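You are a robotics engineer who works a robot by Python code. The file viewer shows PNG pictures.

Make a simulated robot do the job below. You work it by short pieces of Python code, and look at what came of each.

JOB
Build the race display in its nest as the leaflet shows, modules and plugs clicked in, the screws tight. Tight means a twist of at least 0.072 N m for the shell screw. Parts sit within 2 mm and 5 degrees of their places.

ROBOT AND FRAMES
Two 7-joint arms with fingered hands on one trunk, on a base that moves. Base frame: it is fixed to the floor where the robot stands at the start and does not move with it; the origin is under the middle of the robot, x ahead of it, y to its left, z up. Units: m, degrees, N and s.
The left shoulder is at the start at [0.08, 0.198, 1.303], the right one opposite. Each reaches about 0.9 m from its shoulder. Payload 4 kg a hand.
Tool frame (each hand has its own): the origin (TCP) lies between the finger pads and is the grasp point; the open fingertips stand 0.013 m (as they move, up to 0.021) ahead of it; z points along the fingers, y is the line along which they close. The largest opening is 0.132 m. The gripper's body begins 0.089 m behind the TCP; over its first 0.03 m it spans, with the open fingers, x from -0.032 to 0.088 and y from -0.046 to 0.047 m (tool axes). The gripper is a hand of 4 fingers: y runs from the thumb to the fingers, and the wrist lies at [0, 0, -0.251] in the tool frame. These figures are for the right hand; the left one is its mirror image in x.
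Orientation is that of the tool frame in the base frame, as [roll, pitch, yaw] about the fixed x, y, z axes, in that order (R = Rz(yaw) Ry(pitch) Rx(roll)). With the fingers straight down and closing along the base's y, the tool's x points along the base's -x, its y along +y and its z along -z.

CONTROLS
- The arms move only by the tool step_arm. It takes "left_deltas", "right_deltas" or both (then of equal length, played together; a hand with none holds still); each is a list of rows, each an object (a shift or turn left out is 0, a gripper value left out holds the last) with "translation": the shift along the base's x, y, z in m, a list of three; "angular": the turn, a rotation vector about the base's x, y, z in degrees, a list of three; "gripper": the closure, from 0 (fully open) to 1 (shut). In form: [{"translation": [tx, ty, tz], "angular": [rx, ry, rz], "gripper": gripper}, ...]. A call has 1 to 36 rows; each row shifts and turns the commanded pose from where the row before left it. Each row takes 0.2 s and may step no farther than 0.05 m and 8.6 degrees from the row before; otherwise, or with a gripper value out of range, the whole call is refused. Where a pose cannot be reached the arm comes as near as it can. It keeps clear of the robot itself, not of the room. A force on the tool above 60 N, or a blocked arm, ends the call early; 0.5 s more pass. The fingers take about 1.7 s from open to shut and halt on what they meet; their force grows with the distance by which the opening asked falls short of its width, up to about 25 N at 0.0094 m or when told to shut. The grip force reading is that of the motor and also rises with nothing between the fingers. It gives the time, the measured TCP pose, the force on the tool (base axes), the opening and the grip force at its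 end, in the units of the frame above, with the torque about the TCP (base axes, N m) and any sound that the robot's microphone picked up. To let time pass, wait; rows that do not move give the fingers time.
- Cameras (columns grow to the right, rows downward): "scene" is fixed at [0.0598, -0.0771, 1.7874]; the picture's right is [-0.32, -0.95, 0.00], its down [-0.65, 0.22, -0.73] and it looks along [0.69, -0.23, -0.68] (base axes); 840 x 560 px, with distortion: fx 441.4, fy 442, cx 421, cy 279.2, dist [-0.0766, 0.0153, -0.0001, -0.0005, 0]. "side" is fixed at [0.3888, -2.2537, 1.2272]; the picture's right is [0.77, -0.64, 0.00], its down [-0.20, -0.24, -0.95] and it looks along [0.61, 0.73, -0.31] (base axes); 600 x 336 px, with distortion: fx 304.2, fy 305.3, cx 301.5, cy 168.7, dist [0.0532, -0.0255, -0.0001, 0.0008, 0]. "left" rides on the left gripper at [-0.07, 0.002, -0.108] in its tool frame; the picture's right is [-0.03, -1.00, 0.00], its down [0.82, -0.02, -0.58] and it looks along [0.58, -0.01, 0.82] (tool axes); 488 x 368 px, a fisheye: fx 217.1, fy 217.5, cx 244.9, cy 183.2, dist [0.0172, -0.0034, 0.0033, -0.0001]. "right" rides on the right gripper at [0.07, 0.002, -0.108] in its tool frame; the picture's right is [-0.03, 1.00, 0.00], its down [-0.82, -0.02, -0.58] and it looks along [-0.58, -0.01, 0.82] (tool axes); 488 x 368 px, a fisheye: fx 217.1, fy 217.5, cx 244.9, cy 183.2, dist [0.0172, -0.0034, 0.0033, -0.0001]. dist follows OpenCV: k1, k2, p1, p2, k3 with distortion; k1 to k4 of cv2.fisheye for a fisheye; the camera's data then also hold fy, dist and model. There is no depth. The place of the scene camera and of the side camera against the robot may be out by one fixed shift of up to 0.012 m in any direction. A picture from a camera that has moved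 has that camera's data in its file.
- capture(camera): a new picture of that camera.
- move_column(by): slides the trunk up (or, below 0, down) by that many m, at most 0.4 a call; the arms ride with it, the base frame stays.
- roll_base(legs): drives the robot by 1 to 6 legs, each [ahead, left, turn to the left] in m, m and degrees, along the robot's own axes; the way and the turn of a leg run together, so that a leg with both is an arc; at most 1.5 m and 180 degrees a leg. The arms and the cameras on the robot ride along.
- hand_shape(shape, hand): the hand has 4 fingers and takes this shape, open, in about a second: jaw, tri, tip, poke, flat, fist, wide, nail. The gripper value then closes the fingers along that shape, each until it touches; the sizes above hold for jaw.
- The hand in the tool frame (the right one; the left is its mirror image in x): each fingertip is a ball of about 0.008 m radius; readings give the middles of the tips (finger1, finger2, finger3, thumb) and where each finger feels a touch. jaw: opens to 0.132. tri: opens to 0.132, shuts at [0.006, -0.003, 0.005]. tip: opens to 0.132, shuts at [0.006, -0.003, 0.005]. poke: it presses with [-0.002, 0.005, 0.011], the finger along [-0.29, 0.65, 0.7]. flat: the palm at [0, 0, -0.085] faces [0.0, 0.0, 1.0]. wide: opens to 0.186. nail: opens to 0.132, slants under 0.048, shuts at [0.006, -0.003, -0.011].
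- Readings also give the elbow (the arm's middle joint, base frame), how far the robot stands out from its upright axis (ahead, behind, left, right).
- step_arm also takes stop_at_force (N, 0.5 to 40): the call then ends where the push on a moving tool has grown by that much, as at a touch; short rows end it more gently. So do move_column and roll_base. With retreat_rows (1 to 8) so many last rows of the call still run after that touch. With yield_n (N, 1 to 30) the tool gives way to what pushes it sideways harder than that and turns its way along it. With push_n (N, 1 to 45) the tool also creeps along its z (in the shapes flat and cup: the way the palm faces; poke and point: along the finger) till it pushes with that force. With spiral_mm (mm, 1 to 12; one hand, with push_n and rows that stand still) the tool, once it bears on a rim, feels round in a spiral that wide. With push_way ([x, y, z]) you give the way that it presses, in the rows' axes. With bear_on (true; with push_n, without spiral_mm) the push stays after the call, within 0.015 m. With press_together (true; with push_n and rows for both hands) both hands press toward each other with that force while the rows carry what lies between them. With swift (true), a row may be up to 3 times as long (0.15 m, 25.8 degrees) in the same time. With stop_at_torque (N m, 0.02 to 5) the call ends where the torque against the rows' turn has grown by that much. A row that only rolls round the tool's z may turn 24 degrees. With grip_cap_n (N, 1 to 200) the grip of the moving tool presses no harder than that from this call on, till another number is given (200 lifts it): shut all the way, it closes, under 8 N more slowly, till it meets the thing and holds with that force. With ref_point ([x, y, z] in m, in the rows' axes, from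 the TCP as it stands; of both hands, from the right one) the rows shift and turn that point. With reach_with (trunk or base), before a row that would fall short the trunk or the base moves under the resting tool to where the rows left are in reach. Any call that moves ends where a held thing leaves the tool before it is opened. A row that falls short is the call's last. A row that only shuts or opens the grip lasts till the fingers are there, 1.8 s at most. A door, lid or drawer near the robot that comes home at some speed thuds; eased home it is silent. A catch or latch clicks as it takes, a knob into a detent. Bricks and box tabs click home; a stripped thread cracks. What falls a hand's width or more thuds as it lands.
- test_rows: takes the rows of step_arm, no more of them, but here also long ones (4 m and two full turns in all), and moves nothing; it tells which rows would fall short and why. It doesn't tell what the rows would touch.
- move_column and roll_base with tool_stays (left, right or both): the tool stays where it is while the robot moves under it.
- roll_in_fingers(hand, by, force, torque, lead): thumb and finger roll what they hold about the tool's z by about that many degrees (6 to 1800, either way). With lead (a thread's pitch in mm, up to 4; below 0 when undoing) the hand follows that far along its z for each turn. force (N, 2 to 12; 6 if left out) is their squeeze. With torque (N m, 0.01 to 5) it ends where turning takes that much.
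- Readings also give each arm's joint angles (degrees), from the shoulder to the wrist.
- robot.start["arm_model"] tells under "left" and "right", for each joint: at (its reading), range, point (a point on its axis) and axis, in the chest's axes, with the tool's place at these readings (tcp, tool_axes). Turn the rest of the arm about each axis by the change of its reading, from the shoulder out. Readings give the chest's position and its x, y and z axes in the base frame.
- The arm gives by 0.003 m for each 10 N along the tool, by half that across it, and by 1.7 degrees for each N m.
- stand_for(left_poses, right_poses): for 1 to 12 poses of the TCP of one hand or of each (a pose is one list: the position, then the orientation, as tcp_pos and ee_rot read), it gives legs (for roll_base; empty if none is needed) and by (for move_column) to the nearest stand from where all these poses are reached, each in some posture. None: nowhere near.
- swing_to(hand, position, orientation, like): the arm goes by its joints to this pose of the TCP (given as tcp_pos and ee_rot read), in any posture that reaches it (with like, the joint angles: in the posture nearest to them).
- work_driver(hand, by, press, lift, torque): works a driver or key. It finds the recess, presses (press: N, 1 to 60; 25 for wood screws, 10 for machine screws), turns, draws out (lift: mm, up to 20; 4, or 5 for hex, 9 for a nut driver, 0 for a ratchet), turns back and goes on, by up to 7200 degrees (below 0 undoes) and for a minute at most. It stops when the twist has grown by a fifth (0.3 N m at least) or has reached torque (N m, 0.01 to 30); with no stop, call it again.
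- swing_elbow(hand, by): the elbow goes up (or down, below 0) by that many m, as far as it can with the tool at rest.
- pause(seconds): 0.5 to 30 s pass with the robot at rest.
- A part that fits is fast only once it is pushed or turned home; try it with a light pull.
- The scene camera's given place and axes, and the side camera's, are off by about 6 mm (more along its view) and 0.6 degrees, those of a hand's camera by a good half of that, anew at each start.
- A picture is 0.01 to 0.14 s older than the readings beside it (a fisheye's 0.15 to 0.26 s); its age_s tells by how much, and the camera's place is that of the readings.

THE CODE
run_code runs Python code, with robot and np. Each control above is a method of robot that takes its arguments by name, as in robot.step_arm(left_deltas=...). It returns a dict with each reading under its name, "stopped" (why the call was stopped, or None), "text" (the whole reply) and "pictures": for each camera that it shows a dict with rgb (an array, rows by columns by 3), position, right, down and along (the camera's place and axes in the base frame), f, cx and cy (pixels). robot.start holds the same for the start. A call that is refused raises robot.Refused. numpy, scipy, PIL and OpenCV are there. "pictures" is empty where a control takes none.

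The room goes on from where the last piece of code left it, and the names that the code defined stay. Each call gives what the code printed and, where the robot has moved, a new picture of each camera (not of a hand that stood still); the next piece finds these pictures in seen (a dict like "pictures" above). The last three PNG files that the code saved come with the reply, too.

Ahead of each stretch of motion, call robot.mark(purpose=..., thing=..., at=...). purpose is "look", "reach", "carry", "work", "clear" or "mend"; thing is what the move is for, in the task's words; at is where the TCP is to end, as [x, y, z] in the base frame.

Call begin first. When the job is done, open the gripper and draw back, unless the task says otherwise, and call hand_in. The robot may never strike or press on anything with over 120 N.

Request:
begin()

```text
The code runs in /workdir/runs/start0.
time: 0.0
left_tcp_pos: [0.6021, 0.1604, 0.987]
left_ee_rot: [-180.0, -0.1, 179.9]
left_contact_force: [0.1, 0.4, -0.2]
left_wrist_torque: [-0.01, -0.01, -0.03]
left_opening: 0.1318
left_grip_force: 0.1
left_shape: jaw
left_fingertips: [[-0.0175, 0.0745, 0.0056], [0.0173, 0.0742, 0.0053], [0.0185, -0.074, 0.0057], [-0.018, -0.0742, 0.0051]]
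left_joint angles: [-4.0, 22.5, 48.8, 46.7, 106.3, 163.3, -159.7]
left_elbow: [0.3133, 0.1825, 1.1312]
right_tcp_pos: [0.4735, -0.2382, 0.987]
right_ee_rot: [180.0, -0.1, -179.9]
right_contact_force: [0.4, -0.2, 0.4]
right_wrist_torque: [-0.01, 0.01, 0.01]
right_opening: 0.1321
right_grip_force: 0.0
right_shape: jaw
right_fingertips: [[0.0184, 0.074, 0.0053], [-0.0174, 0.0742, 0.0046], [-0.0177, -0.0735, 0.0042], [0.0179, -0.0733, 0.0044]]
right_joint angles: [6.0, -22.5, 93.5, 47.2, 105.8, 163.9, 9.8]
right_elbow: [0.1851, -0.2131, 1.1283]
trunk travel left (down, up): [-0.712, 0.128]
robot x, y, heading: [-0.0009, -0.0024, -0.1]
stands out: [0.698, 0.275, 0.275, 0.322]
chest position: [0.0026, 0.0, 1.3022]
chest axes: [[1.0, 0.0, -0.0026], [0.0, 1.0, 0.0002], [0.0026, -0.0002, 1.0]]
at 0 s; pictures: scene, right, left, side
```

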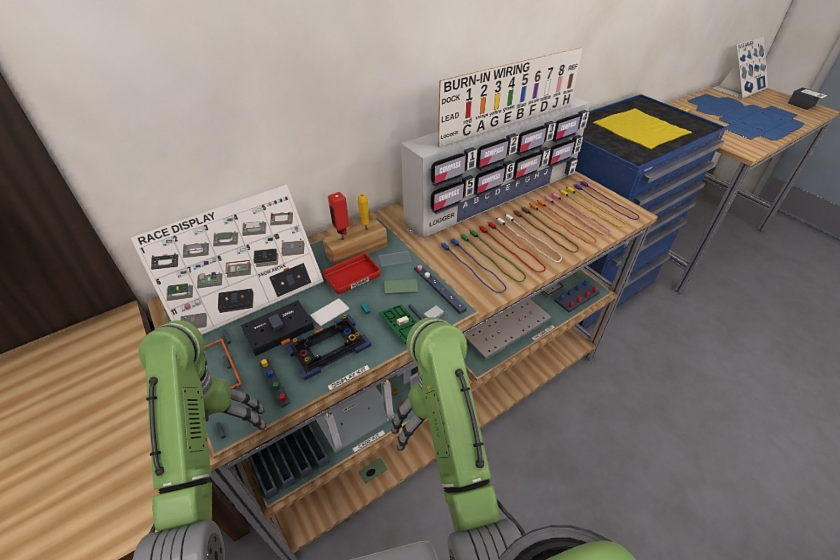

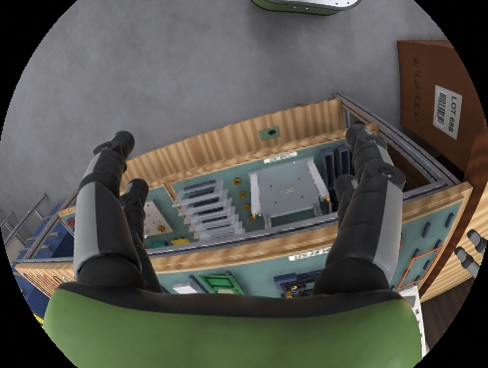

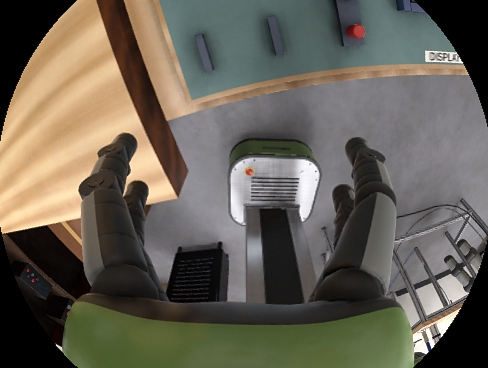

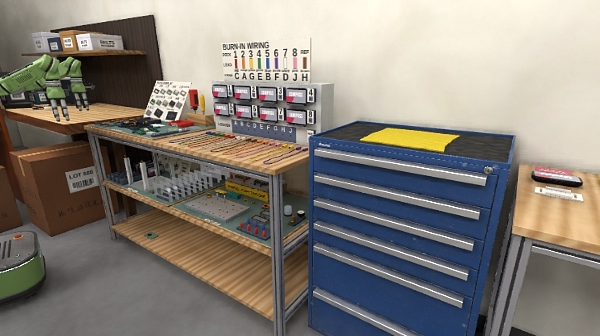

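```python
import cv2, PIL.Image as I
print(robot.start.keys())
P=robot.start['pictures']
for k,v in P.items(): print(k,{a:b for a,b in v.items() if a!='rgb'}, v['rgb'].shape)
def crop(img,box,s,name,interp=cv2.INTER_CUBIC):
    x0,y0,x1,y1=box
    c=cv2.resize(img[y0:y1,x0:x1],None,fx=s,fy=s,interpolation=interp)
    I.fromarray(c).save(name)
sc=P['scene']['rgb']
crop(sc,(120,175,330,340),6,'a.png')
crop(sc,(190,230,480,450),5,'b.png')
print(robot.start['arm_model'])
print([m for m in dir(robot) if not m.startswith('_')])
```

```text
dict_keys(['stopped', 'text', 'time', 'left_tcp_pos', 'left_ee_rot', 'left_contact_force', 'left_wrist_torque', 'left_opening', 'left_grip_force', 'left_shape', 'left_fingertips', 'left_joint angles', 'left_elbow', 'right_tcp_pos', 'right_ee_rot', 'right_contact_force', 'right_wrist_torque', 'right_opening', 'right_grip_force', 'right_shape', 'right_fingertips', 'right_joint angles', 'right_elbow', 'trunk travel left (down, up)', 'robot x, y, heading', 'stands out', 'chest position', 'chest axes', 'pictures', 'arm_model'])
scene {'position': array([ 0.0598, -0.0771,  1.7874]), 'right': array([-0.3203, -0.9473,  0.    ]), 'down': array([-0.6478,  0.2191, -0.7296]), 'along': array([ 0.6912, -0.2337, -0.6838]), 'f': 441.4, 'cx': 421.0, 'cy': 279.2, 'fy': 442.0, 'dist': array([-0.0766,  0.0153, -0.0001, -0.0005,  0.    ]), 'model': 'radial', 'age_s': 0.132} (560, 840, 3)
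right {'position': array([ 0.4034, -0.2373,  1.0948]), 'right': array([0.0256, 0.9997, 0.0012]), 'down': array([ 0.8166, -0.0216,  0.5767]), 'along': array([ 0.5767, -0.0138, -0.817 ]), 'f': 217.1, 'cx': 244.9, 'cy': 183.2, 'fy': 217.5, 'dist': array([ 0.0172, -0.0034,  0.0033, -0.0001]), 'model': 'fisheye', 'age_s': 0.207} (368, 488, 3)
left {'position': array([0.6723, 0.1626, 1.0929]), 'right': array([ 2.730e-02, -9.996e-01,  7.000e-04]), 'down': array([-0.8147, -0.0219,  0.5794]), 'along': array([-0.5793, -0.0164, -0.815 ]), 'f': 217.1, 'cx': 244.9, 'cy': 183.2, 'fy': 217.5, 'dist': array([ 0.0172, -0.0034,  0.0033, -0.0001]), 'model': 'fisheye', 'age_s': 0.152} (368, 488, 3)
side {'position': array([ 0.3888, -2.2537,  1.2272]), 'right': array([ 0.7687, -0.6396,  0.    ]), 'down': array([-0.201 , -0.2416, -0.9493]), 'along': array([ 0.6072,  0.7298, -0.3143]), 'f': 304.2, 'cx': 301.5, 'cy': 168.7, 'fy': 305.3, 'dist': array([ 0.0532, -0.0255, -0.0001,  0.0008,  0.    ]), 'model': 'radial', 'age_s': 0.13} (336, 600, 3)
{'left': {'at': [-3.98, 22.52, 48.78, 46.71, 106.34, 163.3, -159.67], 'range': [[-107.0, 107.0], [-66.0, 124.0], [-26.0, 95.0], [2.0, 147.0], [-164.0, 164.0], [-164.0, 164.0], [-172.0, 172.0]], 'point': [[0.0764, 0.1978, 0.1003], [0.0766, 0.1978, 0.0003], [0.1412, 0.1933, -0.1547], [0.3114, 0.1814, -0.174], [0.4143, 0.1743, -0.1597], [0.5968, 0.1616, -0.0618], [0.5971, 0.1616, -0.1318]], 'axis': [[-0.0026, 0.0002, 1.0], [-0.0695, -0.9976, 0.0], [-0.0695, -0.9976, 0.0], [-0.0695, -0.9976, 0.0], [-0.8796, 0.0612, -0.4718], [-0.8141, 0.301, 0.4966], [-0.0043, 0.0002, 1.0]], 'slides': [False, False, False, False, False, False, False], 'tcp': [0.5979, 0.1615, -0.3131], 'tool_axes': [[-1.0, 0.0, -0.0043], [0.0, 1.0, -0.0002], [0.0043, -0.0002, -1.0]]}, 'right':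 {'at': [5.99, -22.54, 93.5, 47.22, 105.79, 163.93, 9.79], 'range': [[-107.0, 107.0], [-66.0, 124.0], [-26.0, 95.0], [2.0, 147.0], [-164.0, 164.0], [-164.0, 164.0], [-172.0, 172.0]], 'point': [[0.0764, -0.1972, 0.1004], [0.0766, -0.1973, 0.0004], [0.013, -0.1906, -0.1549], [0.1826, -0.2084, -0.1752], [0.2851, -0.2191, -0.1606], [0.4668, -0.2382, -0.0622], [0.4671, -0.2382, -0.1322]], 'axis': [[0.0026, -0.0002, -1.0], [-0.1044, -0.9945, -0.0001], [-0.1044, -0.9945, -0.0001], [-0.1044, -0.9945, -0.0001], [0.8755, -0.092, 0.4744], [0.8556, 0.147, -0.4962], [0.0046, -0.0001, -1.0]], 'slides': [False, False, False, False, False, False, False], 'tcp': [0.4679, -0.2382, -0.3135], 'tool_axes': [[-1.0, 0.0001, -0.0046], [0.0001, 1.0, -0.0001], [0.0046, -0.0001, -1.0]]}}
['Refused', 'start']
at 0 s; pictures: a.png, b.png
```

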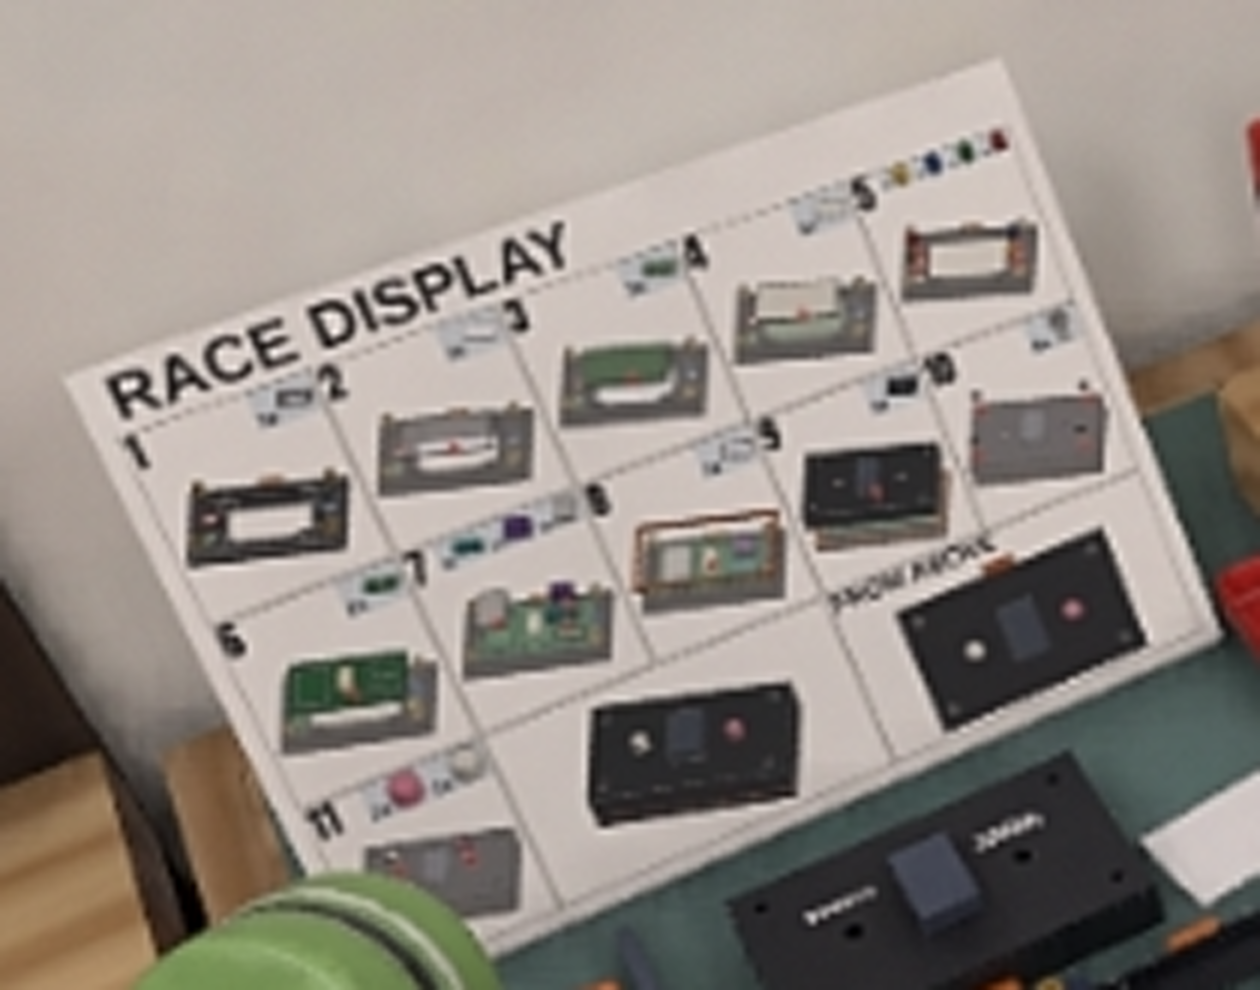

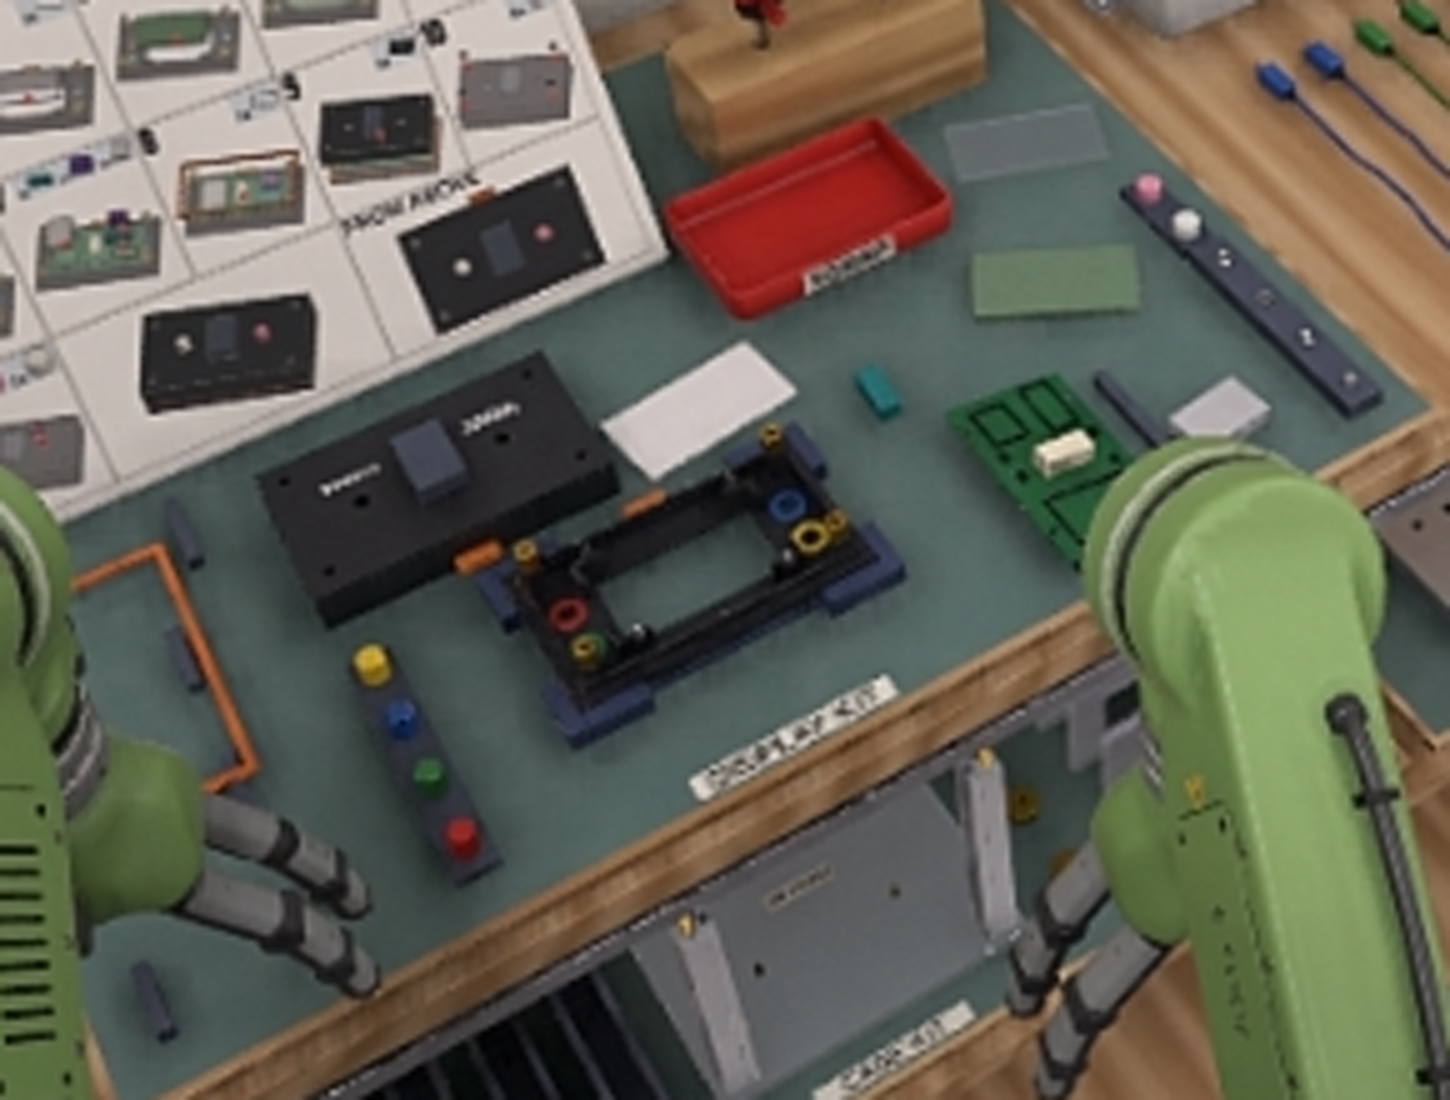

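```python
from scipy.spatial.transform import Rotation as Rot
def KK(p): return np.array([[p['f'],0,p['cx']],[0,p.get('fy',p['f']),p['cy']],[0,0,1.]])
def RC(p):
    M=np.array([p['right'],p['down'],p['along']],float).T
    u,s,vt=np.linalg.svd(M); return u@vt
def ray(p,uv):
    uv=np.array(uv,float).reshape(-1,1,2)
    if p['model']=='fisheye':
        x=(uv[:,0,0]-p['cx'])/p['f']; y=(uv[:,0,1]-p['cy'])/p['fy']
        td=np.hypot(x,y); t=td.copy(); k=p['dist']
        for i in range(20):
            t=td/(1+k[0]*t**2+k[1]*t**4+k[2]*t**6+k[3]*t**8)
        s=np.sin(t)/np.maximum(td,1e-12)
        d=np.stack([x*s,y*s,np.cos(t)],1)
    else:
        n=cv2.undistortPointsIter(uv,KK(p),np.array(p['dist']),None,None,(3,50,1e-10)).reshape(-1,2)
        d=np.c_[n,np.ones(len(n))]; d/=np.linalg.norm(d,axis=1)[:,None]
    return d@RC(p).T
def proj(p,X):
    X=np.array(X,float).reshape(-1,3); c=(X-p['position'])@RC(p); k=p['dist']
    if p['model']=='fisheye':
        r=np.hypot(c[:,0],c[:,1]); t=np.arctan2(r,c[:,2])
        td=t*(1+k[0]*t**2+k[1]*t**4+k[2]*t**6+k[3]*t**8)
        s=td/np.maximum(r,1e-12)
        return np.stack([c[:,0]*s*p['f']+p['cx'],c[:,1]*s*p['fy']+p['cy']],1)
    x=c[:,0]/c[:,2]; y=c[:,1]/c[:,2]; r2=x*x+y*y
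    g=1+k[0]*r2+k[1]*r2**2+k[4]*r2**3
    xd=x*g+2*k[2]*x*y+k[3]*(r2+2*x*x); yd=y*g+k[2]*(r2+2*y*y)+2*k[3]*x*y
    return np.stack([xd*p['f']+p['cx'],yd*p['fy']+p['cy']],1)
def onz(p,uv,z):
    d=ray(p,uv); t=(z-p['position'][2])/d[:,2]
    return p['position']+d*t[:,None]
def tri(obs):
    A=np.zeros((3,3)); b=np.zeros(3)
    for p,uv in obs:
        d=ray(p,uv)[0]; M=np.eye(3)-np.outer(d,d); A+=M; b+=M@p['position']
    X=np.linalg.solve(A,b)
    return X,[np.round(proj(p,X)[0]-uv,1).tolist() for p,uv in obs]
np.set_printoptions(precision=4,suppress=True,linewidth=150)
def avgcap(cam,n=8):
    ps=[robot.capture(camera=cam) for i in range(n)]
    ps=[q['pictures'][cam] for q in ps]
    p=dict(ps[-1]); p['rgb']=np.clip(np.mean([q['rgb'].astype(float) for q in ps],0)+.5,0,255).astype(np.uint8)
    return p
S0=avgcap('scene'); L0=avgcap('left',4); R0=avgcap('right',4); D0=avgcap('side',4)
print('red button',tri([(S0,(282.5,397)),(L0,(356,32))]))
print('label left',tri([(S0,(329,387)),(L0,(425,56))]))
print('mat corner',tri([(S0,(215.5,453)),(L0,(191,100))]))
crop(S0['rgb'],(300,170,480,350),7,'a.png')
crop(R0['rgb'],(100,220,488,330),4,'b.png')
crop(D0['rgb'],(80,70,230,150),9,'c.png')
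```

```text
red button (array([0.7026, 0.0535, 0.873 ]), [[0.2, -0.4], [-0.9, 0.6]])
label left (array([ 0.7037, -0.0569,  0.8609]), [[0.1, -0.3], [-0.4, 0.3]])
mat corner (array([0.6153, 0.2189, 0.8542]), [[-1.1, 0.2], [1.9, -0.3]])
at 0 s; pictures: a.png, b.png, c.png
```

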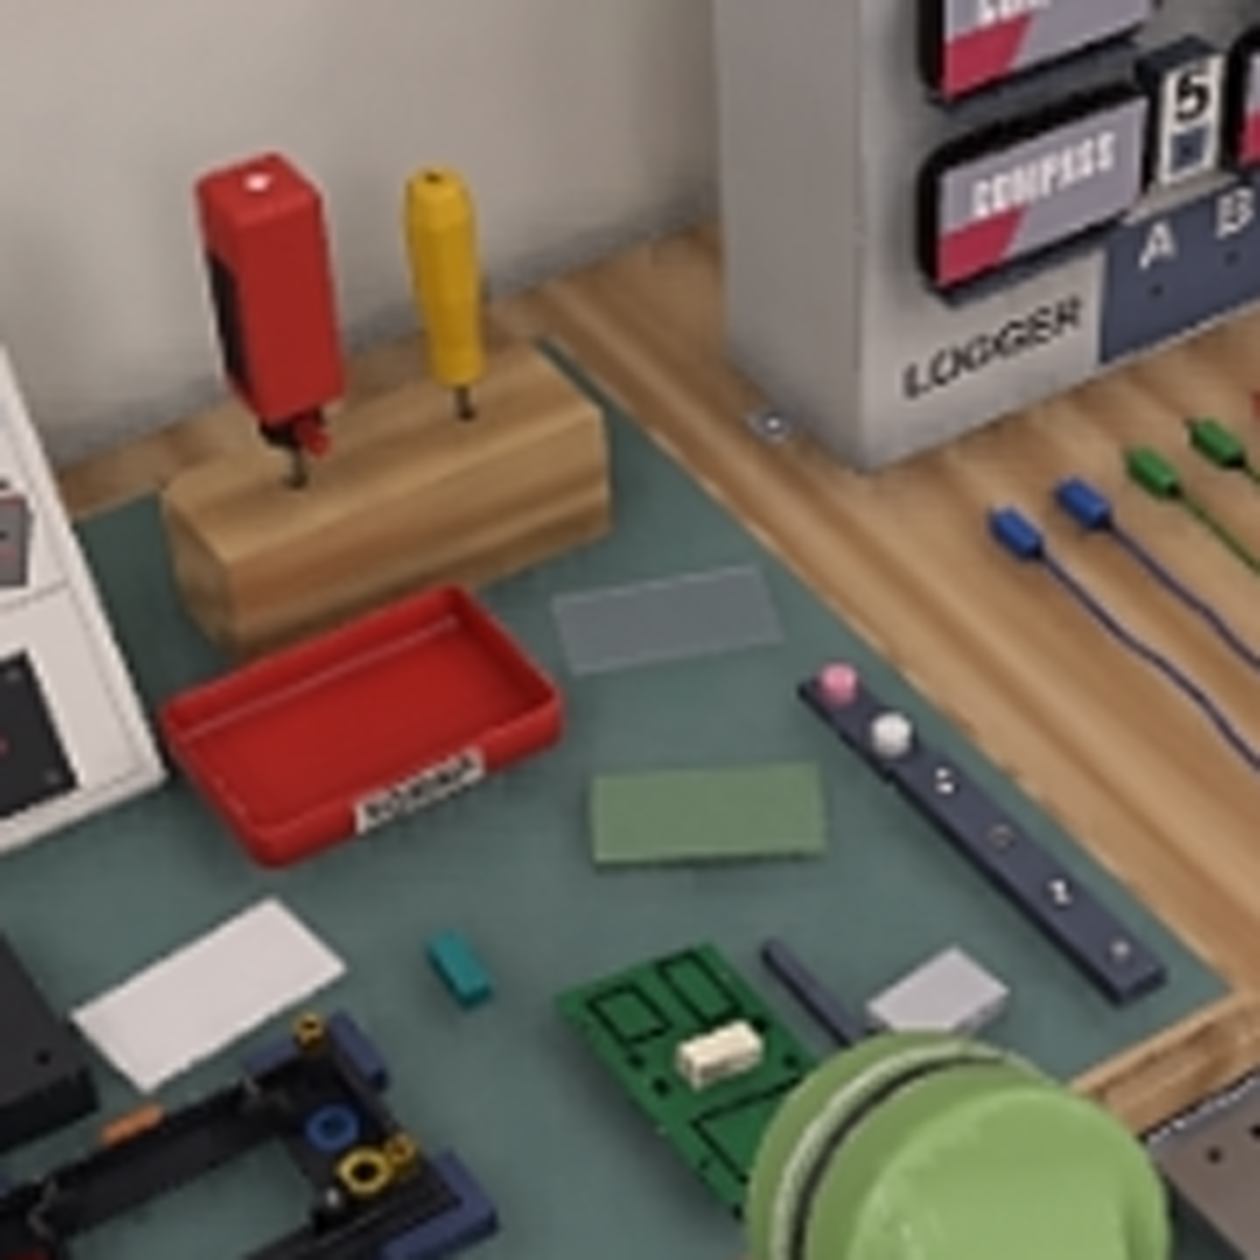

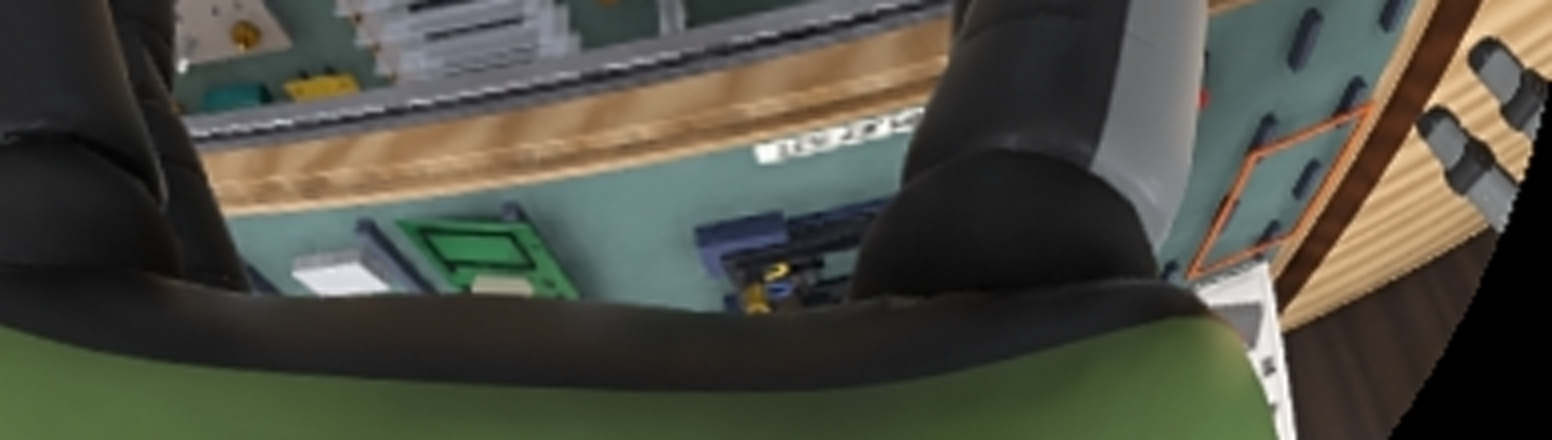

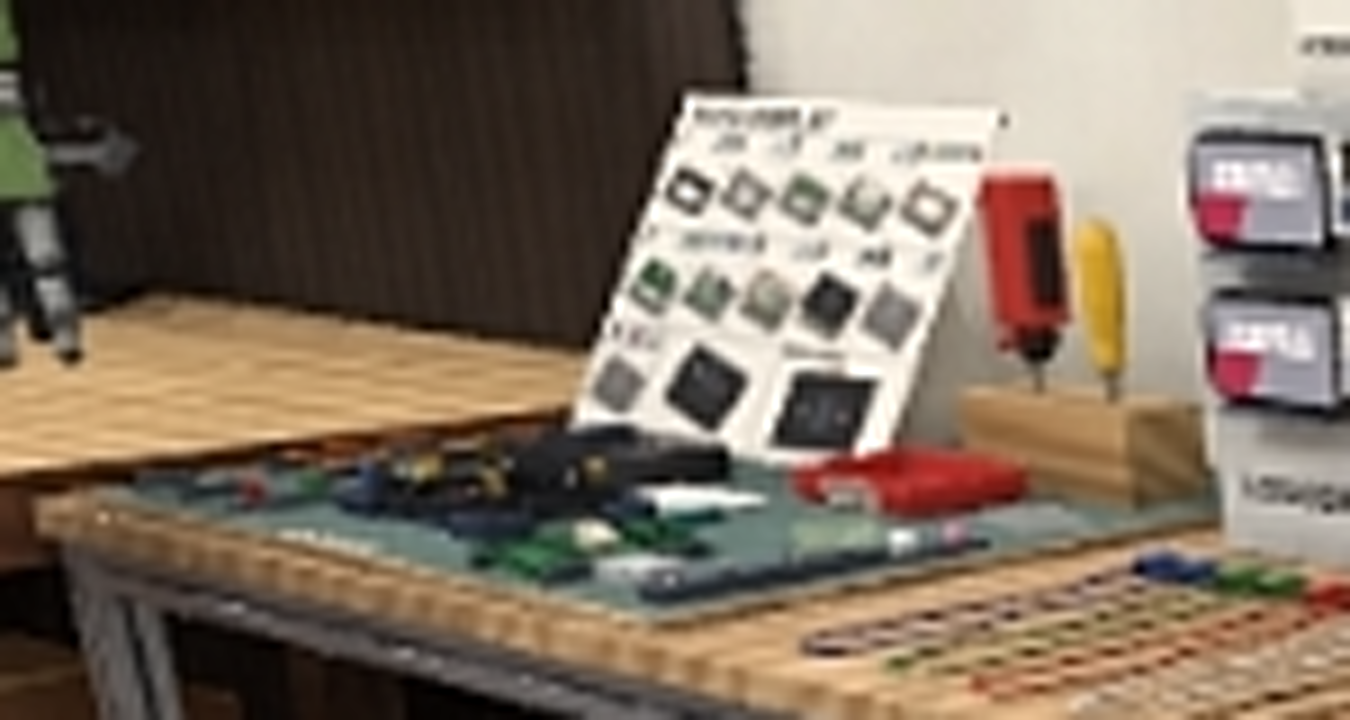

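```python
def ortho(p,x0,x1,y0,y1,z,res,name=None,grid=0.05,yaw=0,org=(0,0),gain=1.0,gamma=1.0):
    # rows: x from x1 (top) to x0 ; cols: y from y1 (left) to y0 ; in a frame rotated by yaw about org
    xs=np.arange(x1,x0,-res); ys=np.arange(y1,y0,-res)
    Xg,Yg=np.meshgrid(xs,ys,indexing='ij')
    c,s=np.cos(np.radians(yaw)),np.sin(np.radians(yaw))
    W=np.stack([org[0]+c*Xg-s*Yg,org[1]+s*Xg+c*Yg,np.full_like(Xg,z)],-1)
    uv=proj(p,W.reshape(-1,3)).reshape(len(xs),len(ys),2).astype(np.float32)
    im=cv2.remap(p['rgb'],uv[...,0],uv[...,1],cv2.INTER_CUBIC)
    if gain!=1 or gamma!=1: im=np.clip(255*(im/255.*gain)**gamma,0,255).astype(np.uint8)
    if grid:
        ov=im.copy()
        for x in np.arange(np.ceil(x0/grid)*grid,x1,grid):
            r=int(round((x1-x)/res)); cv2.line(ov,(0,r),(im.shape[1],r),(255,255,0),1); cv2.putText(im,'%.3f'%x,(2,r-2),0,0.4,(255,255,0),1); cv2.putText(ov,'%.3f'%x,(2,r-2),0,0.4,(255,255,0),1)
        for y in np.arange(np.ceil(y0/grid)*grid,y1,grid):
            r=int(round((y1-y)/res)); cv2.line(ov,(r,0),(r,im.shape[0]),(255,255,0),1); cv2.putText(im,'%.3f'%y,(r+2,12),0,0.4,(255,255,0),1); cv2.putText(ov,'%.3f'%y,(r+2,12),0,0.4,(255,255,0),1)
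        im=cv2.addWeighted(ov,0.35,im,0.65,0)
    if name: I.fromarray(im).save(name)
    return im
ortho(S0,0.55,1.3,-0.6,0.35,0.857,0.0007,'a.png')
src=np.float32([[130.5,237.7],[287,184.3],[323,281],[190,339]])
H=cv2.getPerspectiveTransform(src,np.float32([[0,0],[1500,0],[1500,1100],[0,1100]]))
I.fromarray(cv2.warpPerspective(S0['rgb'],H,(1500,1100),flags=cv2.INTER_LANCZOS4)).save('b.png')
print('leaf TL',tri([(S0,(130.5,237.7)),(D0,(80+686/9,70+95/9))]))
print('leaf TR',tri([(S0,(287,184.3)),(D0,(80+1000/9,70+108/9))]))
print('leaf BR',onz(S0,(323,281),0.857))
print('drv top',tri([(S0,(336.8,196)),(D0,(80+1018/9,70+175/9))]))
print('yel top',tri([(S0,(362,195.4)),(D0,(80+1097/9,70+220/9))]))
```

```text
leaf TL (array([1.1025, 0.3412, 1.1262]), [[0.2, 1.1], [0.2, -0.3]])
leaf TR (array([ 1.2156, -0.065 ,  1.1298]), [[0.1, 1.4], [0.2, -0.5]])
leaf BR [[ 1.0892 -0.1066  0.857 ]]
drv top (array([ 1.1737, -0.1958,  1.0887]), [[0.1, 1.2], [0.2, -0.5]])
yel top (array([ 1.1973, -0.2737,  1.0607]), [[0.1, 1.1], [0.2, -0.4]])
at 0 s; pictures: a.png, b.png
```

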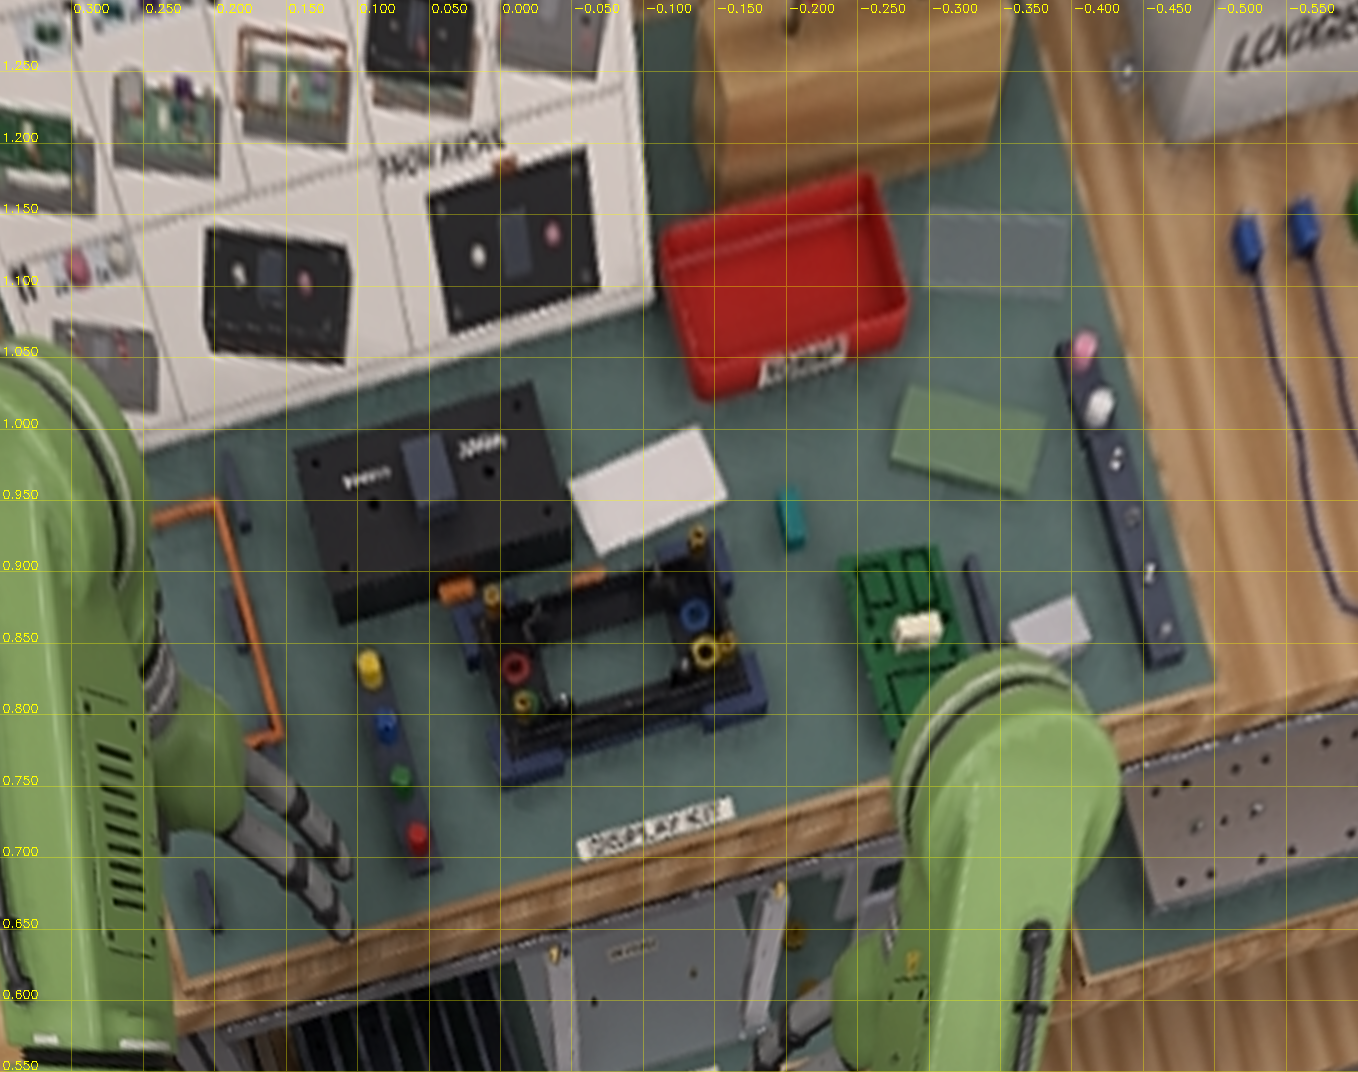

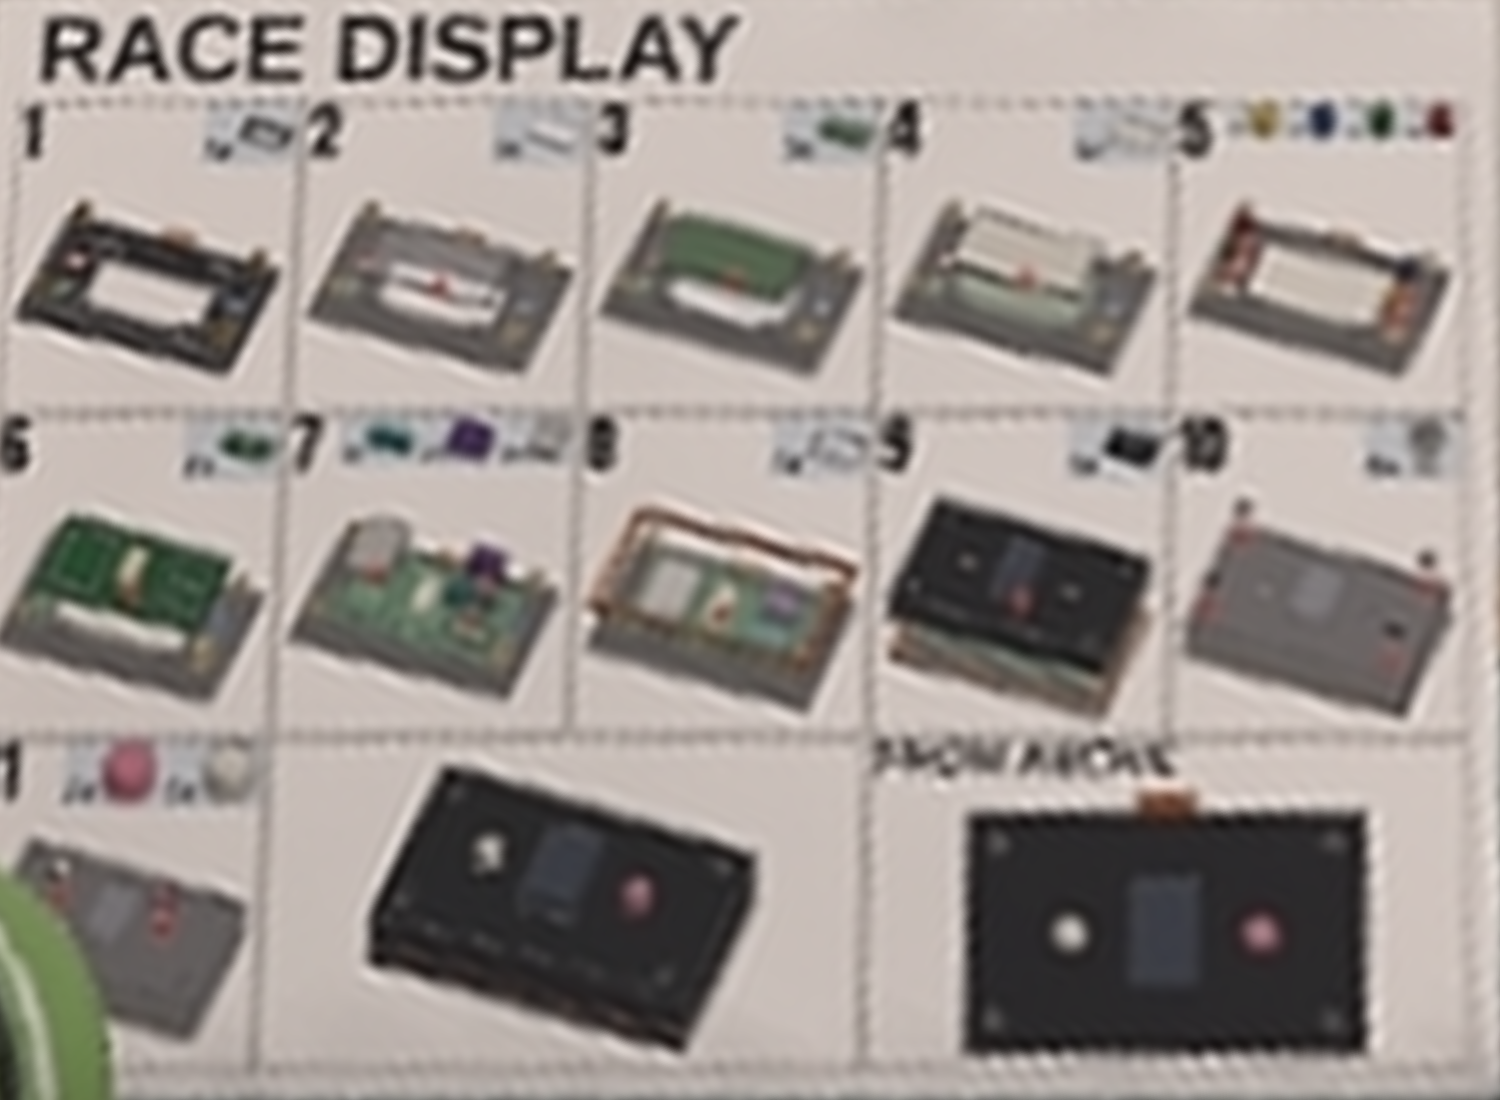

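```python
crop(L0['rgb'],(200,110,350,260),7,'a.png')
crop(D0['rgb'],(0,100,300,336),5,'b.png')
crop(R0['rgb'],(200,0,420,130),6,'c.png')
for z in (0.1,0.2,0.25): print(z,onz(L0,[(272,139),(231,160),(321,168)],z))
print(tri([(L0,(249,172)),(D0,(17,237))]))
print(robot.stand_for(right_poses=[[1.18,-0.196,1.05,180,0,196],[1.18,-0.196,1.15,180,0,196],[1.125,-0.347,0.865,180,0,90],[0.83,-0.08,0.87,180,0,196],[0.83,-0.08,1.12,180,0,196]]))
```

```text
0.1 [[ 0.2399  0.015   0.1   ]
 [ 0.1135  0.2195  0.1   ]
 [ 0.0815 -0.2778  0.1   ]]
0.2 [[ 0.2834  0.0299  0.2   ]
 [ 0.1698  0.2138  0.2   ]
 [ 0.141  -0.2334  0.2   ]]
0.25 [[ 0.3052  0.0373  0.25  ]
 [ 0.1979  0.2109  0.25  ]
 [ 0.1708 -0.2112  0.25  ]]
(array([0.1291, 0.1283, 0.241 ]), [[-0.1, 0.4], [0.4, 0.1]])
{'stopped': None, 'text': 'legs: [[0.45, -0.45, 0.0], [0.0, 0.0, 60.0]]\nby: 0.1', 'legs': [[0.45, -0.45, 0.0], [0.0, 0.0, 60.0]], 'by': 0.1, 'pictures': {}}
at 0 s; pictures: scene, side, a.png, b.png, c.png
```

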